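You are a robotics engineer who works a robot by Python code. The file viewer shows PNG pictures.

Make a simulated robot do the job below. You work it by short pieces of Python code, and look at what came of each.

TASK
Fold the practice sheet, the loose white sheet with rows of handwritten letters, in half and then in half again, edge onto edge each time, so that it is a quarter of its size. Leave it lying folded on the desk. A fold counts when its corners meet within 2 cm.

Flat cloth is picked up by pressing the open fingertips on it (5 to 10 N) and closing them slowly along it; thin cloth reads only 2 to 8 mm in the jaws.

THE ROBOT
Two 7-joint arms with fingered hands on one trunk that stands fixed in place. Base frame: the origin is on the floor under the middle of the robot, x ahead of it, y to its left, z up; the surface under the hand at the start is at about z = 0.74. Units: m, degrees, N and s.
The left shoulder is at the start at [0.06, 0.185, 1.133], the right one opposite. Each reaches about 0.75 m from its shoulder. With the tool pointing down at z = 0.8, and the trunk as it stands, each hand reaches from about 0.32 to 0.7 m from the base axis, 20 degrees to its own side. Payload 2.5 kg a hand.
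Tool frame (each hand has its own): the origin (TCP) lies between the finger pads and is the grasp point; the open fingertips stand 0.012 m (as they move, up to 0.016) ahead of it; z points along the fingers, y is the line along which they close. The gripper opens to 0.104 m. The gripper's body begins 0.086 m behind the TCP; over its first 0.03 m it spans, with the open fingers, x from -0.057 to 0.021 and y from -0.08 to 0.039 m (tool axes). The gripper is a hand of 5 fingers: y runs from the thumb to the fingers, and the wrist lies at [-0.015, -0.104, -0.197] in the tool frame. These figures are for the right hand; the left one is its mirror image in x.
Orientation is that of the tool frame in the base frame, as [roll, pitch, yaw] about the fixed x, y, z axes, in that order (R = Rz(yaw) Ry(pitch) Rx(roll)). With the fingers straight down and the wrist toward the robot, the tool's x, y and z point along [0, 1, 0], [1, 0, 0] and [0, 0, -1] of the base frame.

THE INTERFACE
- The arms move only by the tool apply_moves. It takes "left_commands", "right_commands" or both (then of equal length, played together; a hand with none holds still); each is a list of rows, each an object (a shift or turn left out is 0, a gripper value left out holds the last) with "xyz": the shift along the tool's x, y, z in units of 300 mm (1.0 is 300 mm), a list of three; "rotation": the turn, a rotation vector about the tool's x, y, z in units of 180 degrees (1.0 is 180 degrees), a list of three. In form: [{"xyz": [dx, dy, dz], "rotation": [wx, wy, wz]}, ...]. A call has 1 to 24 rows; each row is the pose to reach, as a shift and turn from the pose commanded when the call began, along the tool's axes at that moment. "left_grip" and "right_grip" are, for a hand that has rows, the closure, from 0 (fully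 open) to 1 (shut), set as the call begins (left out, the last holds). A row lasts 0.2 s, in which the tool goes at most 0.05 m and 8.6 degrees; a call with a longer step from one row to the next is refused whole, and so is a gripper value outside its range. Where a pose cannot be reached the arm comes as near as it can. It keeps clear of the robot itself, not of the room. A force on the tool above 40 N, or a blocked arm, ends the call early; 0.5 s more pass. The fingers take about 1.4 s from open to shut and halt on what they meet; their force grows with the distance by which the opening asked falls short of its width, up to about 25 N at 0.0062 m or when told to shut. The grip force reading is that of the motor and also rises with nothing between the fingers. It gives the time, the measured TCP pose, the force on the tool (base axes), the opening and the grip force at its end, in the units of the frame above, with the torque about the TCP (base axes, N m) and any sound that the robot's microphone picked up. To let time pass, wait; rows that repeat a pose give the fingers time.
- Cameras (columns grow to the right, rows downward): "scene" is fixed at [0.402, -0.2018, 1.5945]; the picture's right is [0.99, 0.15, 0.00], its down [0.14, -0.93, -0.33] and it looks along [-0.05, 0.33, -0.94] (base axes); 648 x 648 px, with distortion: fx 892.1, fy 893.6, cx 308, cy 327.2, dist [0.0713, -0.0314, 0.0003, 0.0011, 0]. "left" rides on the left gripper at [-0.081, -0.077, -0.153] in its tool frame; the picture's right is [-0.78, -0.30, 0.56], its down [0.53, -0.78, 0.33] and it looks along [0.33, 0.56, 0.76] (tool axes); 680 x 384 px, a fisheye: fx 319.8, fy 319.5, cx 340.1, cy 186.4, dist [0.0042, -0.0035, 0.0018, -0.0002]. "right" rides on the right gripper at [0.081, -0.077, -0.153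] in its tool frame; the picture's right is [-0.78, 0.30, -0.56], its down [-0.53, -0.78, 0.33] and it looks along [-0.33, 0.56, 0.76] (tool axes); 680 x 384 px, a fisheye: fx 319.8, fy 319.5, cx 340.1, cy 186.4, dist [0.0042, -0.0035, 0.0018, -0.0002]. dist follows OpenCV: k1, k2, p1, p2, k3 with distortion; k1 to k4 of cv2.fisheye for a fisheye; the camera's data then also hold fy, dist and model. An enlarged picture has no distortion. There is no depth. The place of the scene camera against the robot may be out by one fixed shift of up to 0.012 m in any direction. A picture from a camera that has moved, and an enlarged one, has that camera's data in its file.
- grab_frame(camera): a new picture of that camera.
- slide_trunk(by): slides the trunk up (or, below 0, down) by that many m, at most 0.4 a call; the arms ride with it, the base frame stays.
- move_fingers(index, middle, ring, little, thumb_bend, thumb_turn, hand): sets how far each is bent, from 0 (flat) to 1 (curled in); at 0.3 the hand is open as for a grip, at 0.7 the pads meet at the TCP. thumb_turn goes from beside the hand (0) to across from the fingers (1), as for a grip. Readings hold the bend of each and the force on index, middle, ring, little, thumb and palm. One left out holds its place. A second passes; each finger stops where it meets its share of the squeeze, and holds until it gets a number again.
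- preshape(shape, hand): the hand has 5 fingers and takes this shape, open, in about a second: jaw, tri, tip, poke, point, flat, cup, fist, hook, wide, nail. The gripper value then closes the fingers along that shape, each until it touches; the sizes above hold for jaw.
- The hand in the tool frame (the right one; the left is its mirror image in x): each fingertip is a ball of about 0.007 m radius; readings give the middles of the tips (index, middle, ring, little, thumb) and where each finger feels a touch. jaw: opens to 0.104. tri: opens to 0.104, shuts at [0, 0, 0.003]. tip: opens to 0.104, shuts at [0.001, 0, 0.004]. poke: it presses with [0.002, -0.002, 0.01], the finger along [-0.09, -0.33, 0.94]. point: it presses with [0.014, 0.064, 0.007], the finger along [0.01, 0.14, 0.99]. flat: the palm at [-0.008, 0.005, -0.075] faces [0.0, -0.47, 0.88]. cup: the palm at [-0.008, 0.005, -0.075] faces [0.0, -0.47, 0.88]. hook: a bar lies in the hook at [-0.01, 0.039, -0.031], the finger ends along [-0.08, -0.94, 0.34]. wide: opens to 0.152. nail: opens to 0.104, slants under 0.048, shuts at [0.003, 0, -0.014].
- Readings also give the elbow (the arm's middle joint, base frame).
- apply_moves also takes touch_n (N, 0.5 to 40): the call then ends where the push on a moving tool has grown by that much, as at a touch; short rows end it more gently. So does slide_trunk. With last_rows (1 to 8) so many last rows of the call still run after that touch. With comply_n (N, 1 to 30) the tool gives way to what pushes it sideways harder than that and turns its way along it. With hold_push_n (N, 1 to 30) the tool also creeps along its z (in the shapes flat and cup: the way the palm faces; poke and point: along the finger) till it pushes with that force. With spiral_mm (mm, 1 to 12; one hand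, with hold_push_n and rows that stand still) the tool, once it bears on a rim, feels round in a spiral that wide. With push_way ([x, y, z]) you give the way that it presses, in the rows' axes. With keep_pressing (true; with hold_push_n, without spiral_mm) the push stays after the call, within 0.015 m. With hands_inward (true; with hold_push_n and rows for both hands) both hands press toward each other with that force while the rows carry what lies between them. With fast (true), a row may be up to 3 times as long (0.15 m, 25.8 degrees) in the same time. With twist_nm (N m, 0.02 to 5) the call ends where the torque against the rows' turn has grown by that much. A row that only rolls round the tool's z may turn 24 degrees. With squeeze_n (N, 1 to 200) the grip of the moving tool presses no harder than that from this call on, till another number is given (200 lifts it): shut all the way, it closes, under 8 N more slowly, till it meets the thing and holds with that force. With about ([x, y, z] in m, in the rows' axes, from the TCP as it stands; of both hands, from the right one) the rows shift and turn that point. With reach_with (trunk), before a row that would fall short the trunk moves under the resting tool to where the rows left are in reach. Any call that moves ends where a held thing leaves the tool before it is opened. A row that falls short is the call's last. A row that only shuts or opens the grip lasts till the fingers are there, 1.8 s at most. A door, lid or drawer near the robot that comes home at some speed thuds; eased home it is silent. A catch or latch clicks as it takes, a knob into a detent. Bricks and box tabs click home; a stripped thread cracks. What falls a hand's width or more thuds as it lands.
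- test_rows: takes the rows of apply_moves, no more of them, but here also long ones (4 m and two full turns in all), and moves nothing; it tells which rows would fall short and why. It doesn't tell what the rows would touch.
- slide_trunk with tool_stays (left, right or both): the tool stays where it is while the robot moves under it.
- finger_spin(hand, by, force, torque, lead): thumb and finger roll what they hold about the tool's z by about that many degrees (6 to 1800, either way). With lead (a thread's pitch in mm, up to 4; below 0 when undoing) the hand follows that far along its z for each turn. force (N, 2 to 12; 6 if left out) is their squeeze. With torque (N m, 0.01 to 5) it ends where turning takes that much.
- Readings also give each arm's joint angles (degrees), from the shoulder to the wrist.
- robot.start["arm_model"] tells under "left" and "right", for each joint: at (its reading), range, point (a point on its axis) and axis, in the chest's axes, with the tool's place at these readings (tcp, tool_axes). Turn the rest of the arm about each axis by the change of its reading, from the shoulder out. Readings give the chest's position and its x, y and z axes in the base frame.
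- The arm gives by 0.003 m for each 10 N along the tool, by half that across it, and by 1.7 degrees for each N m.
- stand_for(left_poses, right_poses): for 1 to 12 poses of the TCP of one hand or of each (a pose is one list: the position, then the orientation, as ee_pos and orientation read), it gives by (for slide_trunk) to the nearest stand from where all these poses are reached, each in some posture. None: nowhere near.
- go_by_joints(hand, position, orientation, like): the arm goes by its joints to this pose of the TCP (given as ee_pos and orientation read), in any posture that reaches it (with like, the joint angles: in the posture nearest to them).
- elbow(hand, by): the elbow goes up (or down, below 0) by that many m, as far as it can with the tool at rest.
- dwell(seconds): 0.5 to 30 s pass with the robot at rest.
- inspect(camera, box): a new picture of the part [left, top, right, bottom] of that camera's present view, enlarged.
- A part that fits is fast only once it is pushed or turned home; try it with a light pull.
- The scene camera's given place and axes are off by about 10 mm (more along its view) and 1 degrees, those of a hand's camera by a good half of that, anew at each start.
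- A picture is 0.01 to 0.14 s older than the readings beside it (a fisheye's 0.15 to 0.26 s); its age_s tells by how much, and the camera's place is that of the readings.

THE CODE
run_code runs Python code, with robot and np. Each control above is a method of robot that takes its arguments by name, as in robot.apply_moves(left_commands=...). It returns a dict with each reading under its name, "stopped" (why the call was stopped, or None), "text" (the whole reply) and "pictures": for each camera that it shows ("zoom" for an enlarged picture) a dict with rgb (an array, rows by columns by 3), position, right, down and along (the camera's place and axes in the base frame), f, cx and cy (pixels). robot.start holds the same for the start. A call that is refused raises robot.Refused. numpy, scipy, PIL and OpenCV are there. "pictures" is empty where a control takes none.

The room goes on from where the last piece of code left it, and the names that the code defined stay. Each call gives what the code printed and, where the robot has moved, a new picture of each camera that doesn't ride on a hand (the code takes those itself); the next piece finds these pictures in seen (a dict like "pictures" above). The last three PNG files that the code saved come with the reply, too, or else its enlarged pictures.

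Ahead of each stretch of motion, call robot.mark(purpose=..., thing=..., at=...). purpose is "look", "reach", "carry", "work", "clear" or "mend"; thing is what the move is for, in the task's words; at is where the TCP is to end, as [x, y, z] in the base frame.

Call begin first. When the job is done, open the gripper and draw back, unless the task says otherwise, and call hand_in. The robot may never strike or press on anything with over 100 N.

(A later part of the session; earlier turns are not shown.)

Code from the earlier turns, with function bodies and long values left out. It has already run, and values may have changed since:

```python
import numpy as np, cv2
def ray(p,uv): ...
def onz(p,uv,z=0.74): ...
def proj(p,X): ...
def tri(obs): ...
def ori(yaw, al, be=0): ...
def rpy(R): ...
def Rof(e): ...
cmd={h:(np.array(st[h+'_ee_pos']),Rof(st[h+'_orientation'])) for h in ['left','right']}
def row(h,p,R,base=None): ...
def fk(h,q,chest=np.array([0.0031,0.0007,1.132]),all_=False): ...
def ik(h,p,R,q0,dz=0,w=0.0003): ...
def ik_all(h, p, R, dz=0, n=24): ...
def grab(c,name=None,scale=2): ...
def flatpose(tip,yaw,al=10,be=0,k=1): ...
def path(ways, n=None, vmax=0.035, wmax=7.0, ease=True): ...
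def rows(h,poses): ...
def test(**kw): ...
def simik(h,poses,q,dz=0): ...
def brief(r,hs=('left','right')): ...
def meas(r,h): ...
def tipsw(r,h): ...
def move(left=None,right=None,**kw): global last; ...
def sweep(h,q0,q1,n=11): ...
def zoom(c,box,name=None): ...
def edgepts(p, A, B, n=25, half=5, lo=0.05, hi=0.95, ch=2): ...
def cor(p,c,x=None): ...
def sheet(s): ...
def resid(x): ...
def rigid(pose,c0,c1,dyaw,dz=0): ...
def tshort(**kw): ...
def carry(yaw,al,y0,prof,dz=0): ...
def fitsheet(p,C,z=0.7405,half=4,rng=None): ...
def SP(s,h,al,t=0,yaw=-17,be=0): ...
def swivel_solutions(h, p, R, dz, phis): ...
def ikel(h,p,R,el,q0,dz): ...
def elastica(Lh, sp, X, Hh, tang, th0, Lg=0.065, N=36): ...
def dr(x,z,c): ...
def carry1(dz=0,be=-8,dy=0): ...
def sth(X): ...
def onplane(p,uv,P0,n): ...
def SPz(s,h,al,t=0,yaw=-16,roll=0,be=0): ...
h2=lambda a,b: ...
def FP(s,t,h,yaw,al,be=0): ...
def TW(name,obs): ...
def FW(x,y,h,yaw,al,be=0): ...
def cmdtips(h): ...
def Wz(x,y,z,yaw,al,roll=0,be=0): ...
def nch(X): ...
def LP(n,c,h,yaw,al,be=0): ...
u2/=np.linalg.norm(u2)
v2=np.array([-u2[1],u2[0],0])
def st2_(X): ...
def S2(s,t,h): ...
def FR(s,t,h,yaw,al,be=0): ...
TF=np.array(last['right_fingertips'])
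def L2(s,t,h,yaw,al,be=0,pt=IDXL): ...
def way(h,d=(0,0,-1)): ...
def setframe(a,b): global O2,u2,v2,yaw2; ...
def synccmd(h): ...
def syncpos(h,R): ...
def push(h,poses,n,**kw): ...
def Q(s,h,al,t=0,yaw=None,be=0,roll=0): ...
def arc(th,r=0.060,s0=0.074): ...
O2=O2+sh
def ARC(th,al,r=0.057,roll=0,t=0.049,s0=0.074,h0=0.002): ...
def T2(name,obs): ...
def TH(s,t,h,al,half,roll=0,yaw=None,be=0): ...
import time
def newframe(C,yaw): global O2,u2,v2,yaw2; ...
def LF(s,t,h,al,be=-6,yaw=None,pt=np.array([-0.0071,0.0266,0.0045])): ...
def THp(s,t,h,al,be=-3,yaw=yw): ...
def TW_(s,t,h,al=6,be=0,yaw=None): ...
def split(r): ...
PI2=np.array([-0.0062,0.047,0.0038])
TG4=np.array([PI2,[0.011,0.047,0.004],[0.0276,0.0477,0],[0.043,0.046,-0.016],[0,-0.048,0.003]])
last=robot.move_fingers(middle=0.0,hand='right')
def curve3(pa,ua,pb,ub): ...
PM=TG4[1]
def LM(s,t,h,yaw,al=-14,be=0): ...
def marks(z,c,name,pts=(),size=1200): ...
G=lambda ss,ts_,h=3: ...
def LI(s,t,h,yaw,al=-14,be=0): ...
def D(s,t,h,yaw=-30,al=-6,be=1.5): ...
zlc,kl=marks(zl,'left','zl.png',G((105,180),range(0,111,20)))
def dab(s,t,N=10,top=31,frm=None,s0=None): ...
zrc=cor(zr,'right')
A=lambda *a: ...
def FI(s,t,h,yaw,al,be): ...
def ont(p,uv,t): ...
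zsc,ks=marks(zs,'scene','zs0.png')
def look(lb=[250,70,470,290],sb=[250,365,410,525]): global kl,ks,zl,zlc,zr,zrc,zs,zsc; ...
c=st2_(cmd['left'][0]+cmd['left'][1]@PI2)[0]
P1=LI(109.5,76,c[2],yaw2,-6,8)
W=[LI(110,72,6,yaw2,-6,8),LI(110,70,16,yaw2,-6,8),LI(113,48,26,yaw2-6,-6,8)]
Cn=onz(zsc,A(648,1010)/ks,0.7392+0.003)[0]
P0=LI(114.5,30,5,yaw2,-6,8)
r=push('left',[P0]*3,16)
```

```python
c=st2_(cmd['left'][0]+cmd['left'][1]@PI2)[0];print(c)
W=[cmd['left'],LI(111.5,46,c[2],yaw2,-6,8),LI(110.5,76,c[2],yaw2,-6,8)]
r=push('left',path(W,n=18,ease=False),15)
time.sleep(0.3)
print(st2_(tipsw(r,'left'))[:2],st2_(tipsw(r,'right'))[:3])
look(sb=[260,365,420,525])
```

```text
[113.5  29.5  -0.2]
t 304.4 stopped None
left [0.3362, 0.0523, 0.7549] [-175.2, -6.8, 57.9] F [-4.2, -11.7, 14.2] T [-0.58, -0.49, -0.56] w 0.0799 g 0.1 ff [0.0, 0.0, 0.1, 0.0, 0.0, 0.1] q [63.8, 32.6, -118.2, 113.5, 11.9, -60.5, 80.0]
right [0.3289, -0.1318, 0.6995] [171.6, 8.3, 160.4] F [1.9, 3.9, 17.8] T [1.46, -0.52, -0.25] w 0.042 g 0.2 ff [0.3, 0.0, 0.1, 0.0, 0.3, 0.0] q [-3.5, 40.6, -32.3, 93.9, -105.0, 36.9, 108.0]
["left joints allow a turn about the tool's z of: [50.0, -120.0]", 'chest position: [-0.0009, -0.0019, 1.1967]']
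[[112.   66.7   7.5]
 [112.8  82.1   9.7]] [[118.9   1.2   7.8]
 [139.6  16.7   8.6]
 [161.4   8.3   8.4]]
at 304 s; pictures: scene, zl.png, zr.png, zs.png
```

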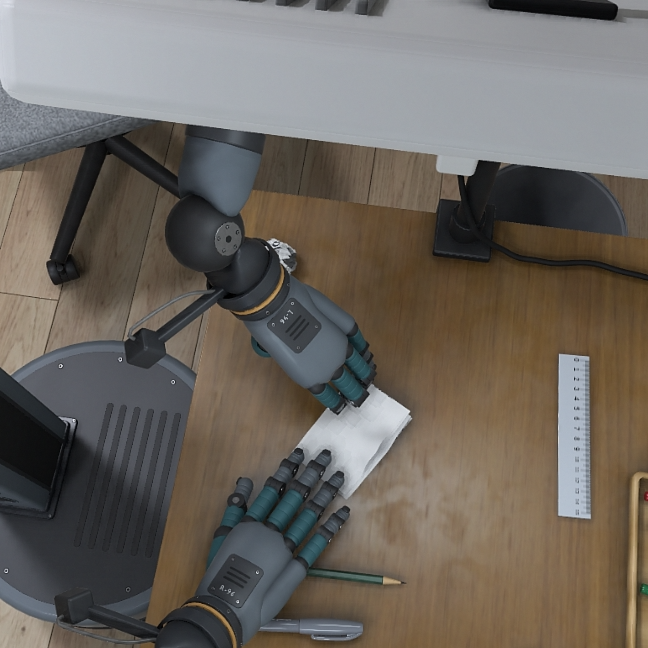

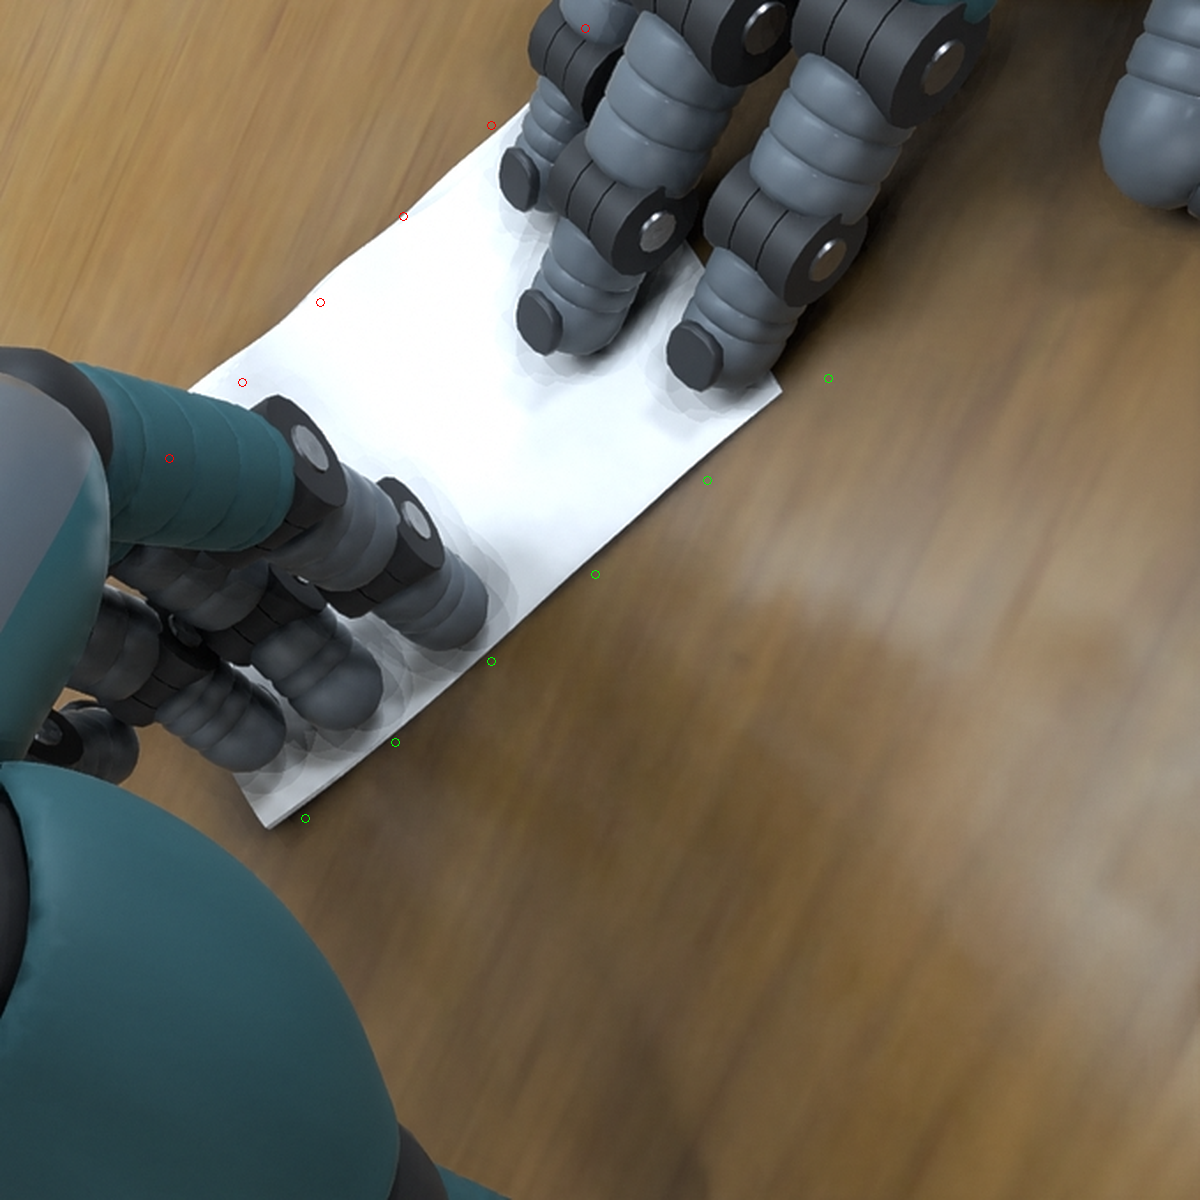

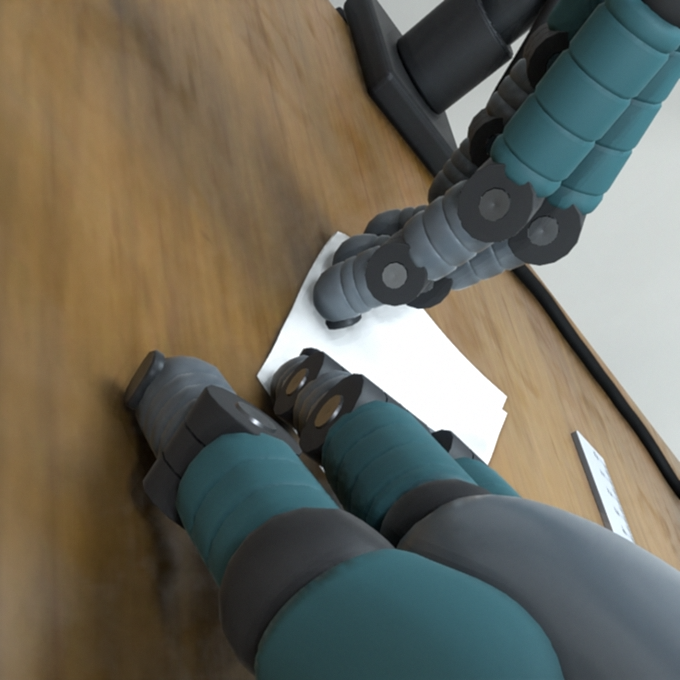

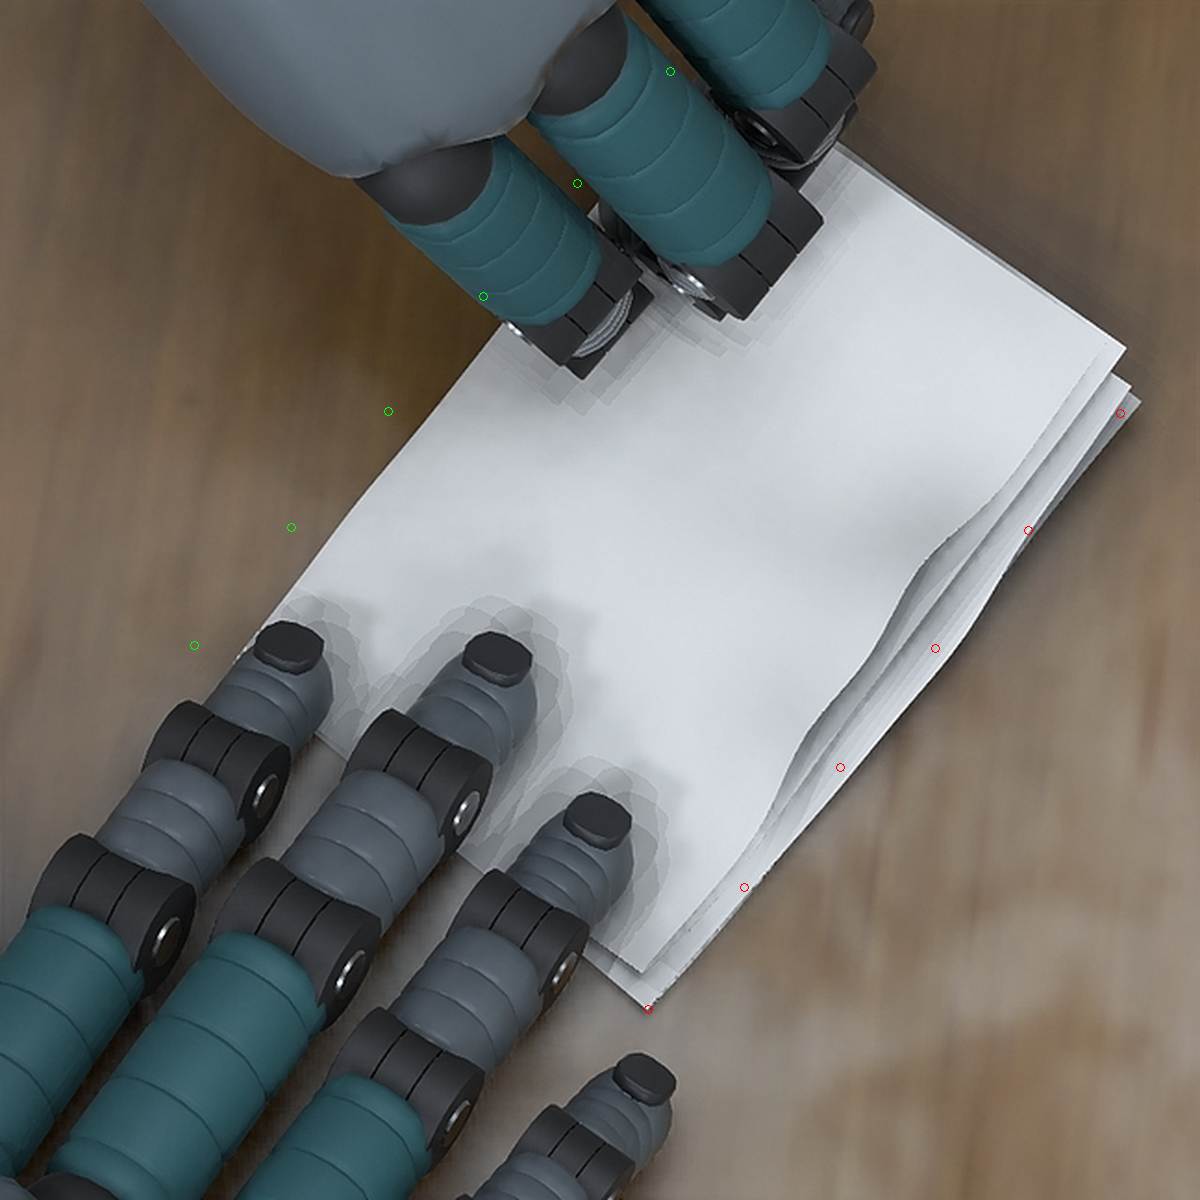

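```python
c=st2_(cmd['left'][0]+cmd['left'][1]@PI2)[0];print(c)
P1=LI(109.5,110,c[2],yaw2,-6,8)
r=push('left',path([cmd['left'],P1],n=18,ease=False)+[P1]*3,15)
print(st2_(tipsw(r,'left'))[:2],st2_(tipsw(r,'right'))[:3])
time.sleep(0.3)
zl=zoom('left',[250,70,470,290]);marks(zl,'left','zl0.png',size=800)
W=[cmd['left'],LI(111,101,5,yaw2,-6,8),LI(111.5,99,14,yaw2,-6,8),LI(108,106,38,yaw2,-6,8)]
PL=W[1:3]+path(W[2:],n=3)
robot.mark(purpose='clear',thing='practice sheet',at=[float(x) for x in W[-1][0]])
r=move(left=PL)
if r['stopped']:
    syncpos('left',W[-1][1]);r=move(left=path([cmd['left'],W[-1]],n=3))
Rr=ori(72,4,-7.5);syncpos('right',Rr);c=st2_(tipsw(last,'right'))[0];print(c)
W=[FI(c[0],c[1]-1,10,72,4,-7.5),FI(c[0]-1,c[1]-2,26,72,4,-7.5),FI(c[0]-2,c[1]-9,40,72,6,-7),FI(c[0]-2,c[1]-32,40,72,8,-6)]
PR=[W[0]]+path(W,n=6)
r=move(right=PR)
if r['stopped']:
    syncpos('right',Rr);r=move(right=path([cmd['right']]+W[2:],n=5))
time.sleep(0.8)
look([260,20,500,260],sb=[260,365,420,525])
```

```text
[110.8  76.3  -1.3]
t 309.0 stopped None
left [0.3505, 0.0817, 0.7561] [-174.8, -6.8, 57.7] F [-8.1, -9.7, 12.4] T [-0.58, -0.41, -0.65] w 0.0805 g 0.0 ff [0.8, 0.0, 0.1, 0.0, 0.0, 0.0] q [65.5, 38.2, -118.4, 112.8, 12.9, -54.8, 76.7]
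right [0.3282, -0.1301, 0.6982] [171.6, 8.3, 160.4] F [3.8, 5.9, 17.4] T [1.42, -0.48, -0.25] w 0.042 g 1.1 ff [0.3, 0.0, 0.0, 0.0, 0.6, 0.0] q [-3.4, 40.4, -32.3, 93.7, -104.9, 36.8, 107.8]
["left joints allow a turn about the tool's z of: [40.0, -130.0]", 'chest position: [-0.0014, -0.0016, 1.1967]']
[[110.2  98.3   7.9]
 [110.4 114.6  10.6]] [[116.6   3.4   7.1]
 [138.1  17.8   7.3]
 [160.2  10.5   7.1]]
t 311.1 stopped None
left [0.3521, 0.0871, 0.7867] [-173.1, -8.1, 59.5] F [-0.3, -0.6, -0.1] T [-0.01, -0.04, 0.02] w 0.0806 g 0.0 ff [0.1, 0.0, 0.0, 0.0, 0.0, 0.0] q [69.6, 39.6, -116.7, 118.8, 19.5, -61.3, 74.3]
right [0.3285, -0.1304, 0.6982] [171.6, 8.2, 160.7] F [1.0, 2.6, 18.0] T [1.66, -0.57, -0.07] w 0.0418 g 0.4 ff [0.3, 0.0, 0.0, 0.0, 0.4, 0.0] q [-3.7, 40.8, -32.2, 93.8, -104.1, 36.8, 107.0]
["left joints allow a turn about the tool's z of: [40.0, -120.0]", 'chest position: [0.0014, 0.001, 1.1969]']
[116.5   1.6   7.4]
t 312.2 stopped stopped in row 4 (right hand): the held thing left the tool; the commanded pose is now the measured one
left [0.3524, 0.0869, 0.7868] [-173.1, -8.0, 59.8] F [0.5, -0.2, 0.3] T [-0.02, -0.01, 0.0] w 0.0806 g 0.1 ff [0.0, 0.1, 0.0, 0.1, 0.1, 0.1] q [69.6, 39.8, -116.7, 119.1, 19.3, -61.5, 74.4]
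right [0.3267, -0.1275, 0.7248] [175.0, 7.6, 161.8] F [-0.9, 0.0, -0.2] T [0.01, 0.0, 0.0] w 0.0391 g 0.0 ff [0.0, 0.0, 0.0, 0.0, 0.0, 0.0] q [-3.4, 42.8, -31.6, 102.2, -114.5, 42.1, 120.6]
["right joints allow a turn about the tool's z of: [50.0, -250.0]", 'chest position: [0.0036, 0.0001, 1.1968]', 'stopped in row 4 (right hand): the held thing left the tool; the commanded pose is now the measured one']
t 314.2 stopped None
left [0.3516, 0.0874, 0.7861] [-173.0, -8.1, 59.4] F [0.2, -0.5, -0.2] T [0.0, -0.01, -0.02] w 0.0806 g 0.0 ff [0.0, 0.0, 0.0, 0.0, 0.0, 0.0] q [69.5, 39.7, -116.7, 119.0, 19.3, -61.4, 74.4]
right [0.312, -0.1537, 0.7393] [170.8, 6.5, 161.7] F [0.3, 0.5, 0.0] T [0.02, -0.01, -0.02] w 0.0391 g 0.0 ff [0.0, 0.1, 0.1, 0.0, 0.0, 0.0] q [-9.1, 49.4, -26.8, 103.9, -99.0, 39.5, 109.6]
["right joints allow a turn about the tool's z of: [70.0, -240.0]", 'chest position: [0.0034, -0.0001, 1.1968]']
at 314 s; pictures: scene, zl.png, zr.png, zs.png
```

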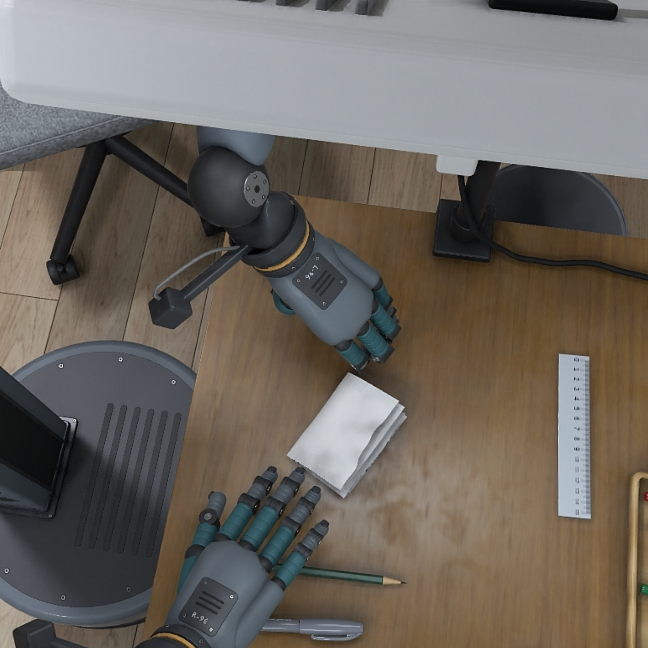

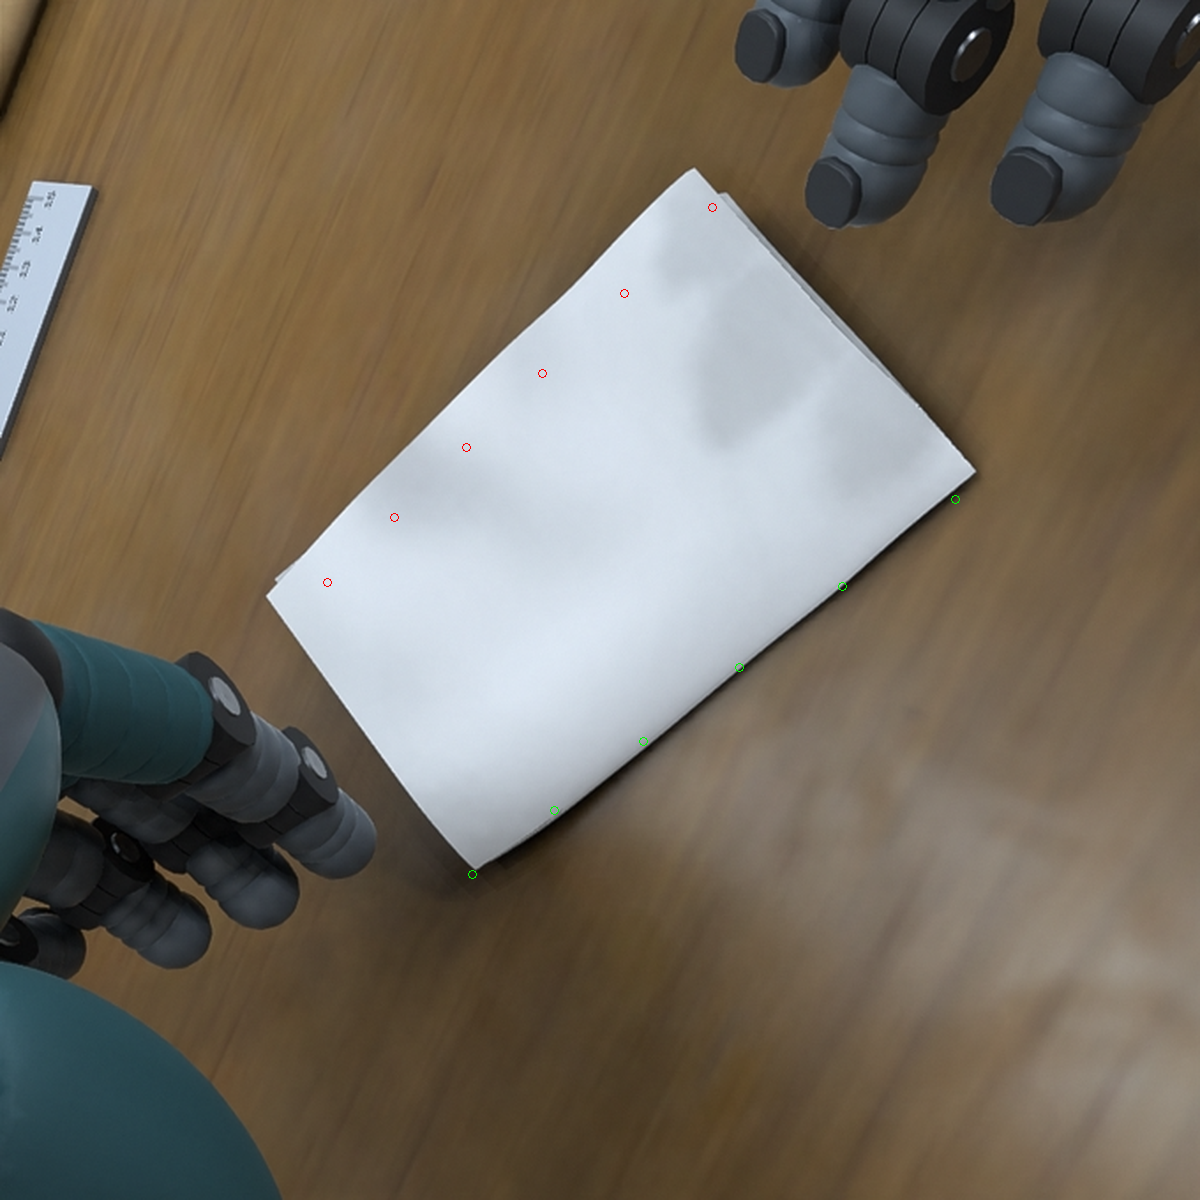

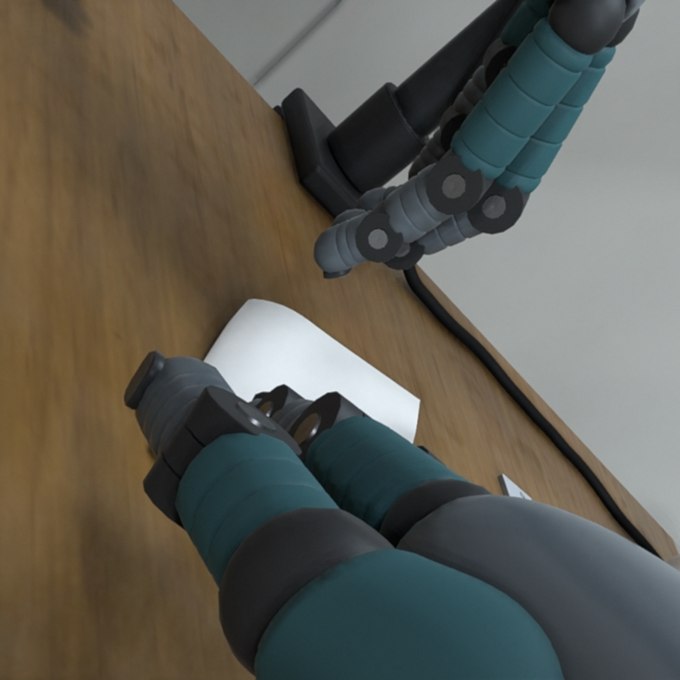

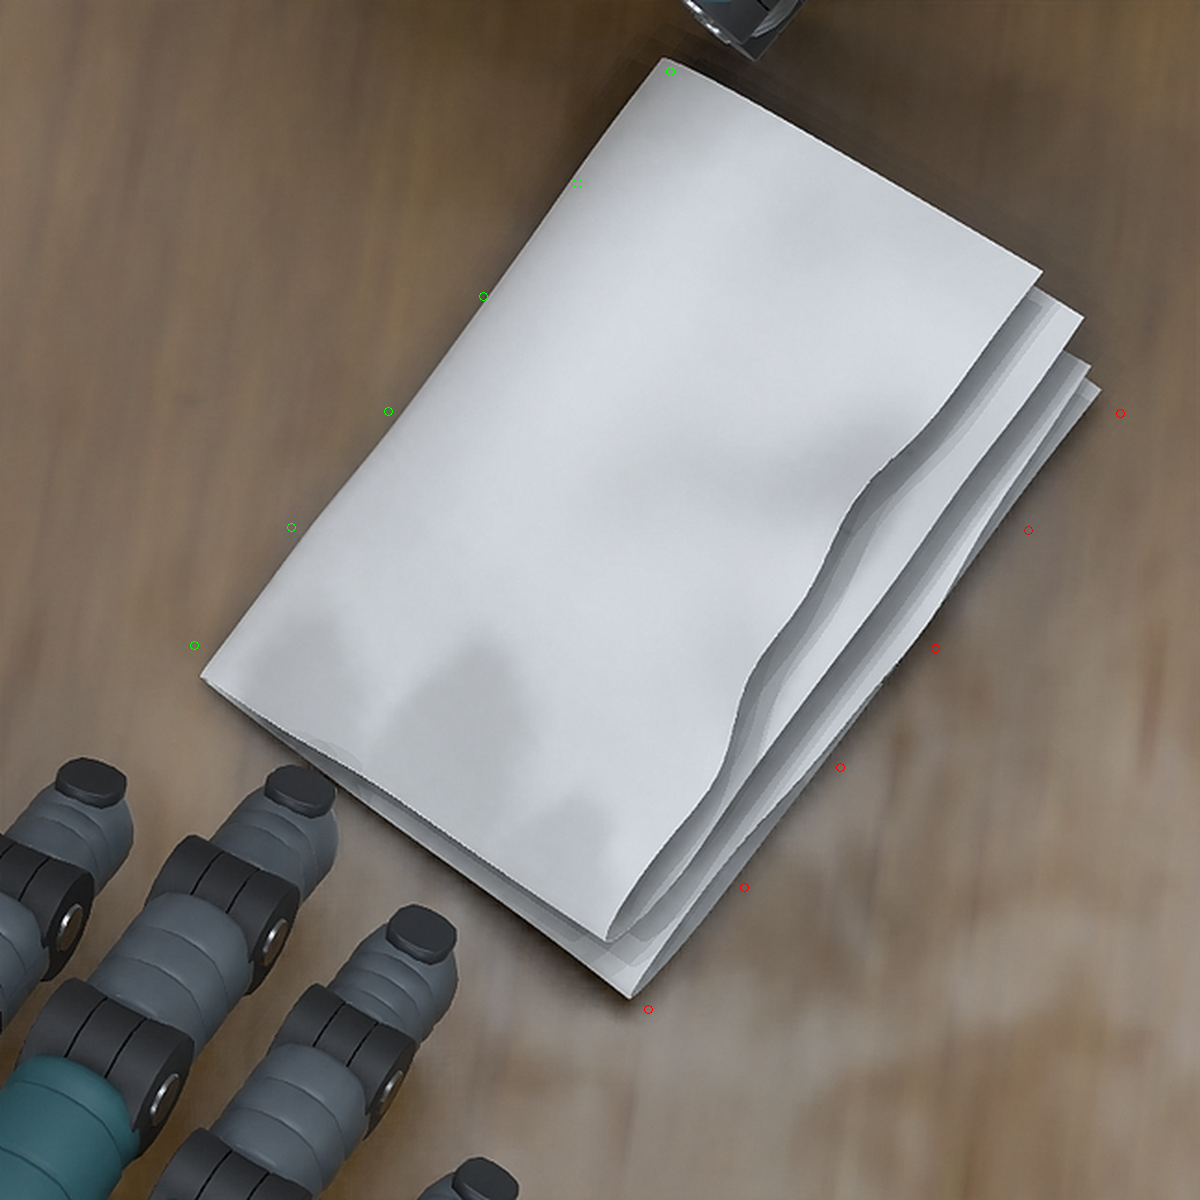

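```python
T2('L4',[(zsc,A(1043,272)/ks),(zrc,(421,400)),(zlc,A(266,596)/kl)])
T2('L3',[(zsc,A(1084,318)/ks),(zlc,A(275,579)/kl)])
HL=T2('HL',[(zsc,A(665,58)/ks),(zrc,(250,299)),(zlc,A(476,868)/kl)])
H=T2('HR',[(zsc,A(200,677)/ks),(zlc,A(976,471)/kl)])
C=T2('BR',[(zsc,A(630,998)/ks),(zlc,A(726,193)/kl)])
T2('TR',[(zsc,A(608,941)/ks),(zlc,A(694,168)/kl)])
for z in (2,7,14): print(z,st2_(onz(zsc,A((1102,391),(1091,366))/ks,0.7392+z/1e3)).tolist())
print('L4 left edge',curve3(zlc,A((266,596),(310,657),(350,712),(390,765),(430,816),(455,846),(476,868))/kl,zrc,A((421,400),(380,374),(335,339),(300,313),(275,303),(250,299))))
```

```text
L4 [163.2 100.1  31.8] [1.1 0.7 1.4]
L3 [170.9 100.5  24.4] [1.1 1.1]
HL [103.7  98.3   7.9] [1.4 0.7 1.7]
HR [107.8  -3.6   1.3] [1.1 1.1]
BR [177.4  -1.9   6.6] [1.1 1.1]
TR [172.3  -0.3  22. ] [1.1 1.1]
2 [[176.1, 101.2, 2.0], [173.0, 103.0, 2.0]]
7 [[176.6, 99.9, 7.0], [173.4, 101.7, 7.0]]
14 [[177.2, 98.0, 14.0], [174.1, 99.8, 14.0]]
L4 left edge [[161.6  98.   32.7   0.1]
 [147.9  97.8  27.7   0.1]
 [135.2  97.   24.3   0. ]
 [122.9  96.1  21.2   0. ]
 [112.1  95.5  16.8   0.1]
 [106.7  95.9  12.6   0.1]
 [102.9  95.9   9.1   0.7]]
at 314 s; pictures: none, as the robot has not moved
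```

```python
from scipy.optimize import minimize
Ls=7.2;N=10
def nodes(ph): return np.r_[0,np.cumsum(Ls*np.cos(ph))],np.r_[0,np.cumsum(Ls*np.sin(ph))]+6
gk=0.8*(Ls*1e-3)**2/(4e-4/(Ls*1e-3))/Ls   # gravity per node per mm, in units of hinge stiffness
def ang(ph): return np.r_[ph[0],np.diff(ph)]
def solve(ph0,rest,ty,xf=None,zf=None):
    def E(ph):
        e=np.abs(ang(ph)-rest);en=np.where(e<ty,0.5*e**2,ty*e-0.5*ty**2).sum()
        x,z=nodes(ph);en+=gk*z.sum()+5*(np.minimum(z-3,0)**2).sum()
        if xf is not None:
            en+=5*((x[9]-xf)**2+(z[9]-zf)**2)
            d=np.hypot(x-xf-1.5,z-zf-8.5);en+=2*(np.minimum(d-8.5,0)**2).sum()
        return en
    ph=minimize(E,ph0,method='BFGS').x
    e=ang(ph)-rest;return ph,rest+np.sign(e)*np.maximum(np.abs(e)-ty,0)
phm=np.radians([42,38,24,16,14,15,17,19,20,20.])
x,z=nodes(phm);print(np.round(x+100),np.round(z))
g=np.array([gk*Ls*np.cos(phm[i])*(N-i) for i in range(N)]);rest0=ang(phm)+np.cumsum(g[::-1])[::-1]
for tyd in (12,20,35):
    ty=np.radians(tyd);ph=phm.copy();rest=rest0.copy()
    for zf in np.linspace(z[9],3,6)[1:]: ph,rest=solve(ph,rest,ty,x[9]+(30-zf)*0.08,zf)
    out=[]
    for xf in np.arange(60,19,-2.):
        ph,rest=solve(ph,rest,ty,xf,3)
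        if xf%6==0:
            pf,_=solve(phm,rest,9);xx,zz=nodes(pf);out.append((64.8-xf,round(nodes(ph)[1].max()),round(np.degrees(ph[0])),round(xx[-1]),round(zz[-1]),round(zz.max())))
    print(tyd,[(round(o[0]),)+o[1:] for o in out])
```

```text
[100. 105. 111. 118. 125. 132. 138. 145. 152. 159. 166.] [ 6. 11. 15. 18. 20. 22. 24. 26. 28. 31. 33.]
12 [(5, 15, 41, 66, 33, 33), (11, 21, 52, 66, 4, 18), (17, 24, 64, 61, 3, 22), (23, 26, 78, 56, 3, 25), (29, 27, 92, 50, 3, 27), (35, 27, 109, 43, 3, 27), (41, 22, 136, 37, 6, 25)]
20 [(5, 15, 41, 66, 33, 33), (11, 20, 54, 66, 33, 33), (17, 24, 63, 66, 5, 18), (23, 26, 76, 61, 3, 22), (29, 27, 90, 55, 3, 25), (35, 27, 107, 49, 4, 27), (41, 23, 129, 44, 12, 27)]
35 [(5, 15, 41, 66, 33, 33), (11, 20, 54, 66, 33, 33), (17, 24, 63, 66, 33, 33), (23, 27, 70, 66, 33, 33), (29, 30, 73, 67, 13, 20), (35, 32, 76, 63, 3, 22), (41, 33, 79, 59, 3, 24)]
at 314 s; pictures: none, as the robot has not moved
```

```python
print(TG4,PI2,PM)
look([260,20,500,260],sb=[260,365,420,525])
```

```text
[[-0.0062  0.047   0.0038]
 [ 0.011   0.047   0.004 ]
 [ 0.0276  0.0477  0.    ]
 [ 0.043   0.046  -0.016 ]
 [ 0.     -0.048   0.003 ]] [-0.0062  0.047   0.0038] [0.011 0.047 0.004]
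at 314 s; pictures: zl.png, zr.png, zs.png
```

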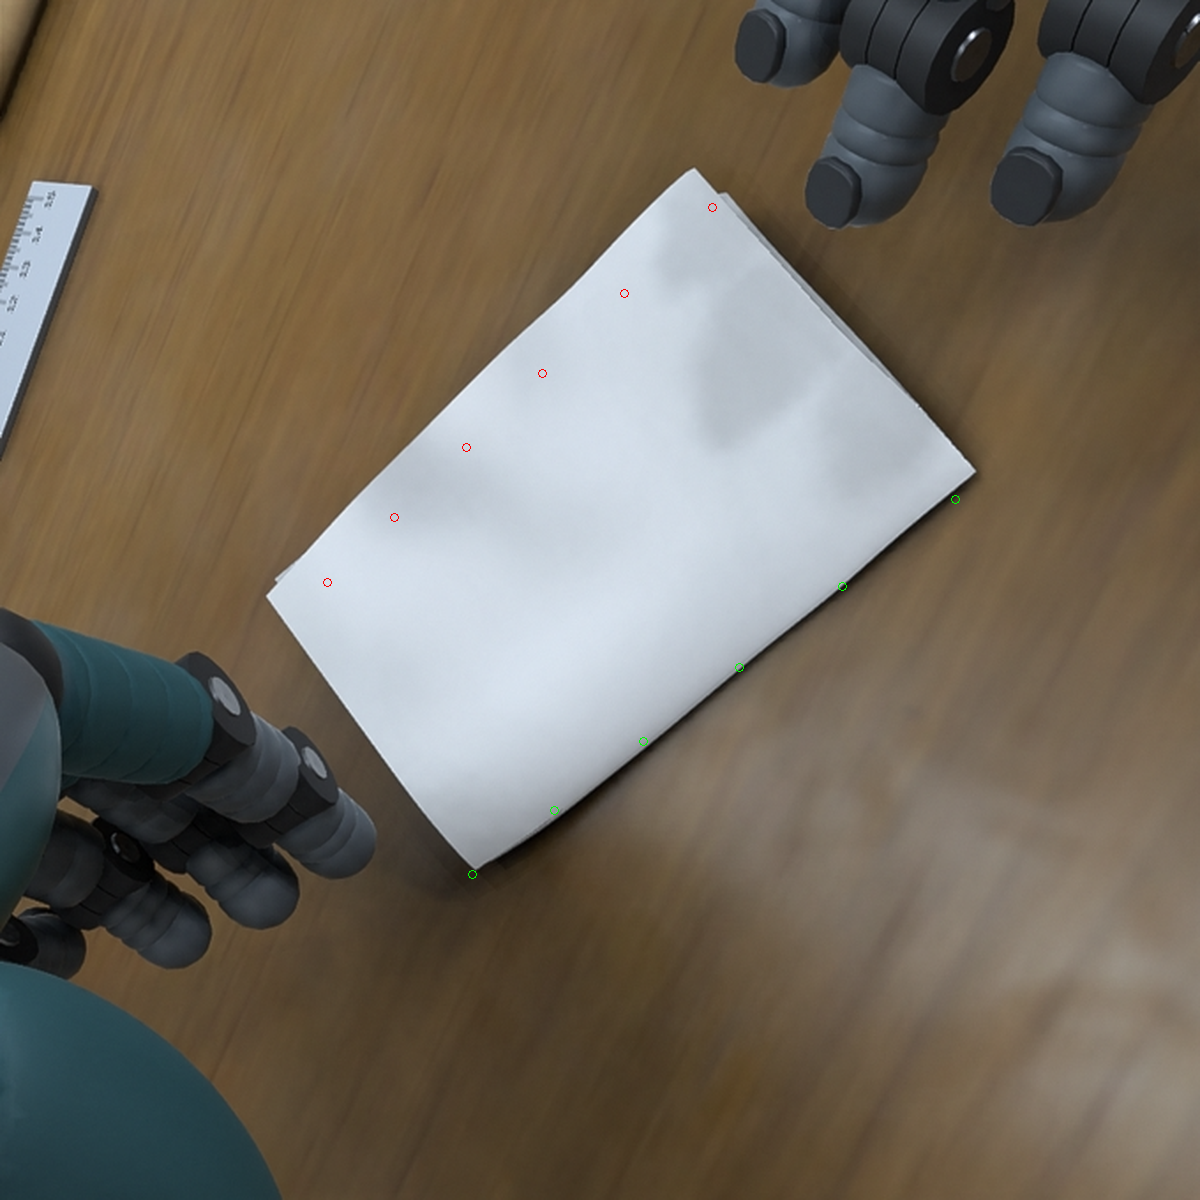

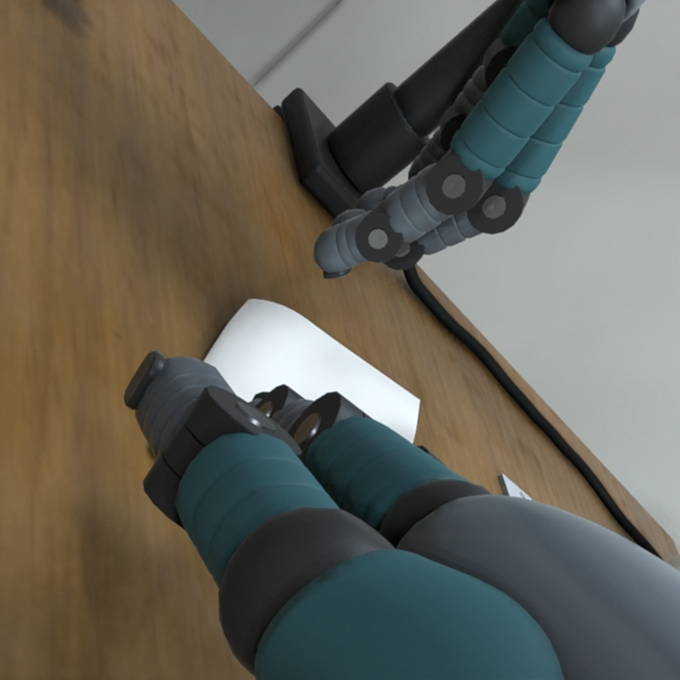

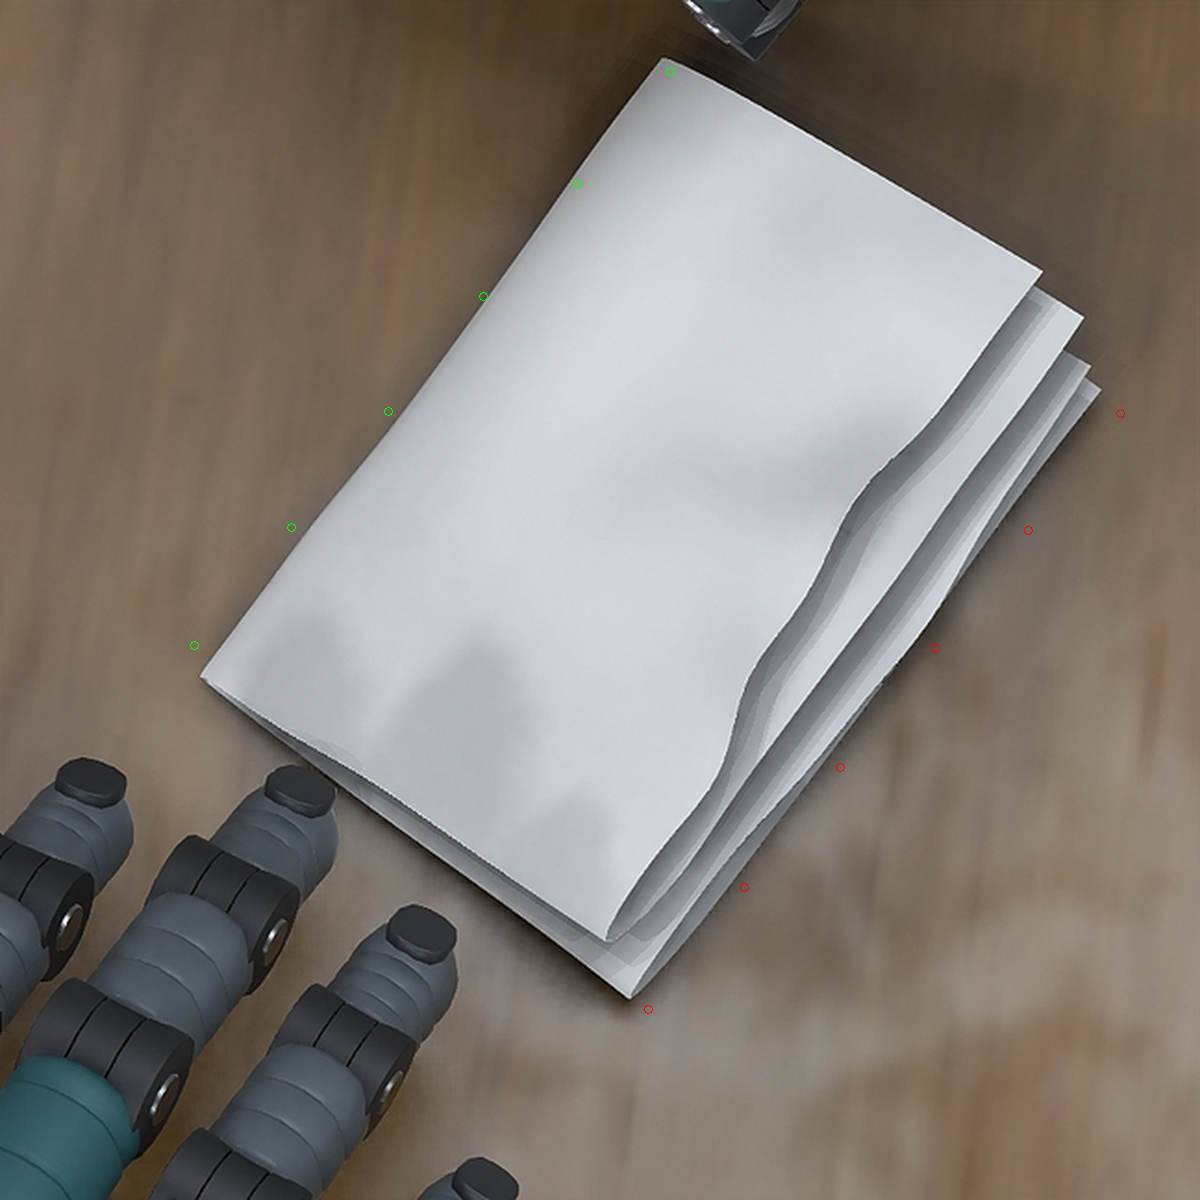

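```python
print('TF',TF)
print('O2',O2,u2,v2)
for nm,p in (('ball',[0.29,0.164,0.76]),('lamp',[0.484,0.234,0.76]),('pencil a',[0.292,-0.141,0.743]),('pencil b',[0.462,-0.133,0.743])): print(nm,st2_(np.array(p)))
for yw in (72,60,52):
    P,R=FI(95,85,9.5,yw,8,-6);print(yw,np.round(P,3));print(st2_(P+TF@R.T));print('palm',st2_(P+R@np.array([-0.008,0.005,-0.075])),'wrist',st2_(P+R@np.array([-0.015,-0.104,-0.197])),'cam',st2_(P+R@np.array([0.081,-0.077,-0.153])))
for yw in (-60,-50):
    P,R=LI(163,88,10.5,yw,-8,12);print(yw,np.round(P,3));print(st2_(P+TG4@R.T));print('wrist',st2_(P+R@np.array([0.015,-0.104,-0.197])),'cam',st2_(P+R@np.array([-0.081,-0.077,-0.153])))
```

```text
TF [[ 0.0117  0.0966 -0.0248]
 [-0.0109  0.1064 -0.0207]
 [-0.0325  0.0972 -0.0238]
 [-0.055   0.0748 -0.0374]
 [ 0.04    0.0567 -0.0468]]
O2 [0.2424 0.0235 0.7392] [ 0.8648 -0.5022  0.    ] [0.5022 0.8648 0.    ]
ball [[-29.4 145.4  20.8]]
lamp [[103.2 303.3  20.8]]
pencil a [[ 125.5 -117.4    3.8]]
pencil b [[268.5 -25.1   3.8]]
72 [ 0.354 -0.043  0.712]
[[ 95.   85.    9.5]
 [115.1  99.8   9.2]
 [137.9  95.   13.2]
 [163.8  75.9  25.9]
 [ 74.8  37.1  22.7]]
palm [[130.9  -7.2  48.3]] wrist [[ 153.2 -130.2  154.1]] cam [[  57.  -117.3  104.5]]
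60 [ 0.335 -0.038  0.712]
[[ 95.   85.    9.5]
 [117.7  95.3   9.2]
 [139.1  85.8  13.2]
 [160.4  61.8  25.9]
 [ 65.3  42.4  22.7]]
palm [[111.  -12.7  48.3]] wrist [[ 107.2 -137.6  154.1]] cam [[  15.8 -105.   104.5]]
52 [ 0.323 -0.033  0.712]
[[ 95.   85.    9.5]
 [118.9  92.1   9.2]
 [138.7  79.7  13.2]
 [156.5  52.9  25.9]
 [ 59.6  46.9  22.7]]
palm [[ 97.2 -13.9  48.3]] wrist [[  76.1 -137.1  154.1]] cam [[ -9.9 -92.1 104.5]]
-60 [0.408 0.06  0.761]
[[163.   88.   10.5]
 [171.4 102.6  13.9]
 [180.1 115.4  21.1]
 [186.4 125.3  40. ]
 [ 83.1 137.5  25.5]]
wrist [[ 45.1 126.9 230. ]] cam [[ 21.1  43.7 163.7]]
-50 [0.401 0.056 0.761]
[[163.   88.   10.5]
 [168.7 103.9  13.9]
 [175.1 118.   21.1]
 [179.6 128.8  40. ]
 [ 75.7 122.9  25.5]]
wrist [[ 40.2 105.8 230. ]] cam [[ 31.   19.7 163.7]]
at 314 s; pictures: none, as the robot has not moved
```

```python
eS=np.array([(1042,271),(990,333),(940,408),(905,447),(870,480),(840,525),(815,578),(780,630),(750,675),(735,725),(715,785),(670,845),(630,900),(607,940)])
eL=np.array([(267,596),(305,555),(350,503),(400,455),(460,396),(520,338),(580,280),(620,238),(660,197),(694,169)])
print(curve3(zsc,eS/ks,zlc,eL/kl))
hS=np.array([(663,60),(620,115),(580,172),(530,245),(480,313),(420,392),(360,470),(300,545),(250,612),(201,678)])
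hL=np.array([(477,869),(530,835),(580,795),(650,738),(740,665),(840,583),(910,525),(976,471)])
print(curve3(zsc,hS/ks,zlc,hL/kl))
print(st2_(onz(zsc,hS/ks,0.7392+0.005)))
```

```text
[[163.6 100.4  30.4   2.3]
 [163.1  90.8  31.3   0.3]
 [164.1  79.   31.3   0.2]
 [163.8  72.   31.9   0.2]
 [163.   65.7  32.5   0.2]
 [163.6  58.7  31.8   0.2]
 [165.1  51.8  30.1   0. ]
 [165.7  43.9  29.4   0.1]
 [166.2  37.1  28.7   0.2]
 [168.4  31.6  26.2   0.1]
 [170.9  24.3  23.4   0.2]
 [171.1  14.9  23.4   0.1]
 [171.5   6.3  23.2   0.2]
 [172.2   0.9  21.8   0. ]]
[[104.   98.8   5.3   2.4]
 [103.8  90.4   4.6   0.2]
 [104.3  81.3   3.    0.1]
 [105.2  69.6   1.8   0.1]
 [105.7  58.4   1.2   0.1]
 [106.2  45.1   0.8   0.1]
 [106.7  32.    0.7   0.1]
 [107.   19.3   0.8   0. ]
 [107.5   8.2   0.6   0.1]
 [108.   -2.4   0.2   0.1]]
[[103.6 100.    5. ]
 [103.9  90.4   5. ]
 [104.6  80.9   5. ]
 [105.7  68.9   5. ]
 [106.4  57.5   5. ]
 [107.   44.3   5. ]
 [107.4  31.2   5. ]
 [107.7  18.6   5. ]
 [108.2   7.6   5. ]
 [108.8  -3.1   5. ]]
at 314 s; pictures: none, as the robot has not moved
```

```python
PI5=np.array([-0.0065,0.0325,0.0042])
def L5(s,t,h,al=0.5,be=0,yaw=None): return LF(s/1e3,t/1e3,h/1e3,al,be,yaw=(yaw2+1 if yaw is None else yaw),pt=PI5)
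ways=[cmd['left'],L5(135,86,46,-3,3),L5(154,76.5,42),L5(157,76,35),L5(160.5,76,26),L5(163.3,76,14)]
pl=path(ways,vmax=0.014,wmax=4);n=len(pl);print(n)
pr=path([cmd['right'],FI(112,-92,48,72,8,-6)],n=n)
for P,R in pl: print(st2_(P+R@PI5)[0],st2_(P+R@np.array([0,-0.0335,0.0035]))[0])
print(tshort(left=pl,right=pr))
```

```text
8
[102.5 101.4  41.8] [ 36.8 106.7  49.6]
[113.1  96.5  43.8] [ 47.4 101.7  51. ]
[125.   90.8  45. ] [59.2 95.9 51.2]
[137.7  84.6  46.2] [71.7 89.8 50. ]
[150.9  77.7  43.9] [84.8 83.  44.6]
[157.3  76.   34.3] [91.2 81.3 34.4]
[161.2  76.   23.4] [95.1 81.3 23.5]
[163.3  76.   14. ] [97.2 81.3 14.1]
every row is in reach
at 314 s; pictures: scene
```

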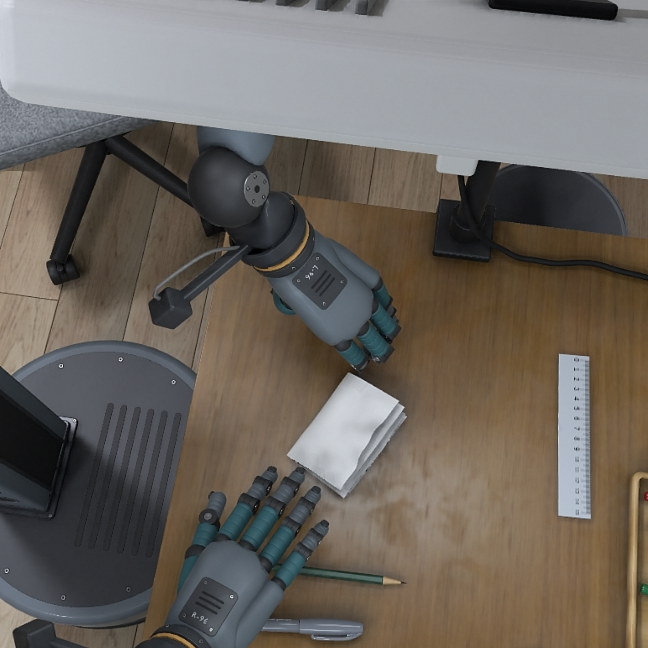

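```python
pl=path(ways,n=11);pr=path([cmd['right'],FI(112,-92,48,72,8,-6)],n=11)
robot.mark(purpose='reach',thing='top layer of the folded practice sheet',at=[float(x) for x in pl[-1][0]])
r=move(left=pl,right=pr,left_grip=0.51,squeeze_n=20)
print(st2_(tipsw(r,'left')),r['left_bend'])
import time;time.sleep(0.5)
look([260,20,500,260],sb=[260,365,420,525])
```

```text
t 317.6 stopped None
left [0.3972, 0.0291, 0.7573] [-179.4, 0.0, 60.7] F [-0.2, 0.2, 0.1] T [0.0, -0.02, 0.04] w 0.0508 g 0.0 ff [0.1, 0.1, 0.0, 0.0, 0.0, 0.1] q [62.9, 31.7, -111.2, 102.2, 15.5, -47.7, 77.9]
right [0.2782, -0.2039, 0.7462] [170.8, 6.4, 161.7] F [-0.3, 0.7, -0.3] T [0.0, 0.03, -0.01] w 0.0391 g 0.1 ff [0.1, 0.1, 0.1, 0.1, 0.0, 0.1] q [-22.2, 58.0, -17.4, 105.3, -83.1, 36.9, 95.2]
["left joints allow a turn about the tool's z of: [50.0, -140.0]", "right joints allow a turn about the tool's z of: [80.0, -230.0]", 'chest position: [0.0029, -0.0023, 1.1964]']
[[162.6  76.9  13.8]
 [162.3  93.9  13.4]
 [163.8 110.2  17.5]
 [165.1 125.1  29.6]
 [ 98.4  82.1  15.1]] [0.51, 0.5, 0.5, 0.5, 0.51, 1.0]
at 318 s; pictures: scene, zl.png, zr.png, zs.png
```

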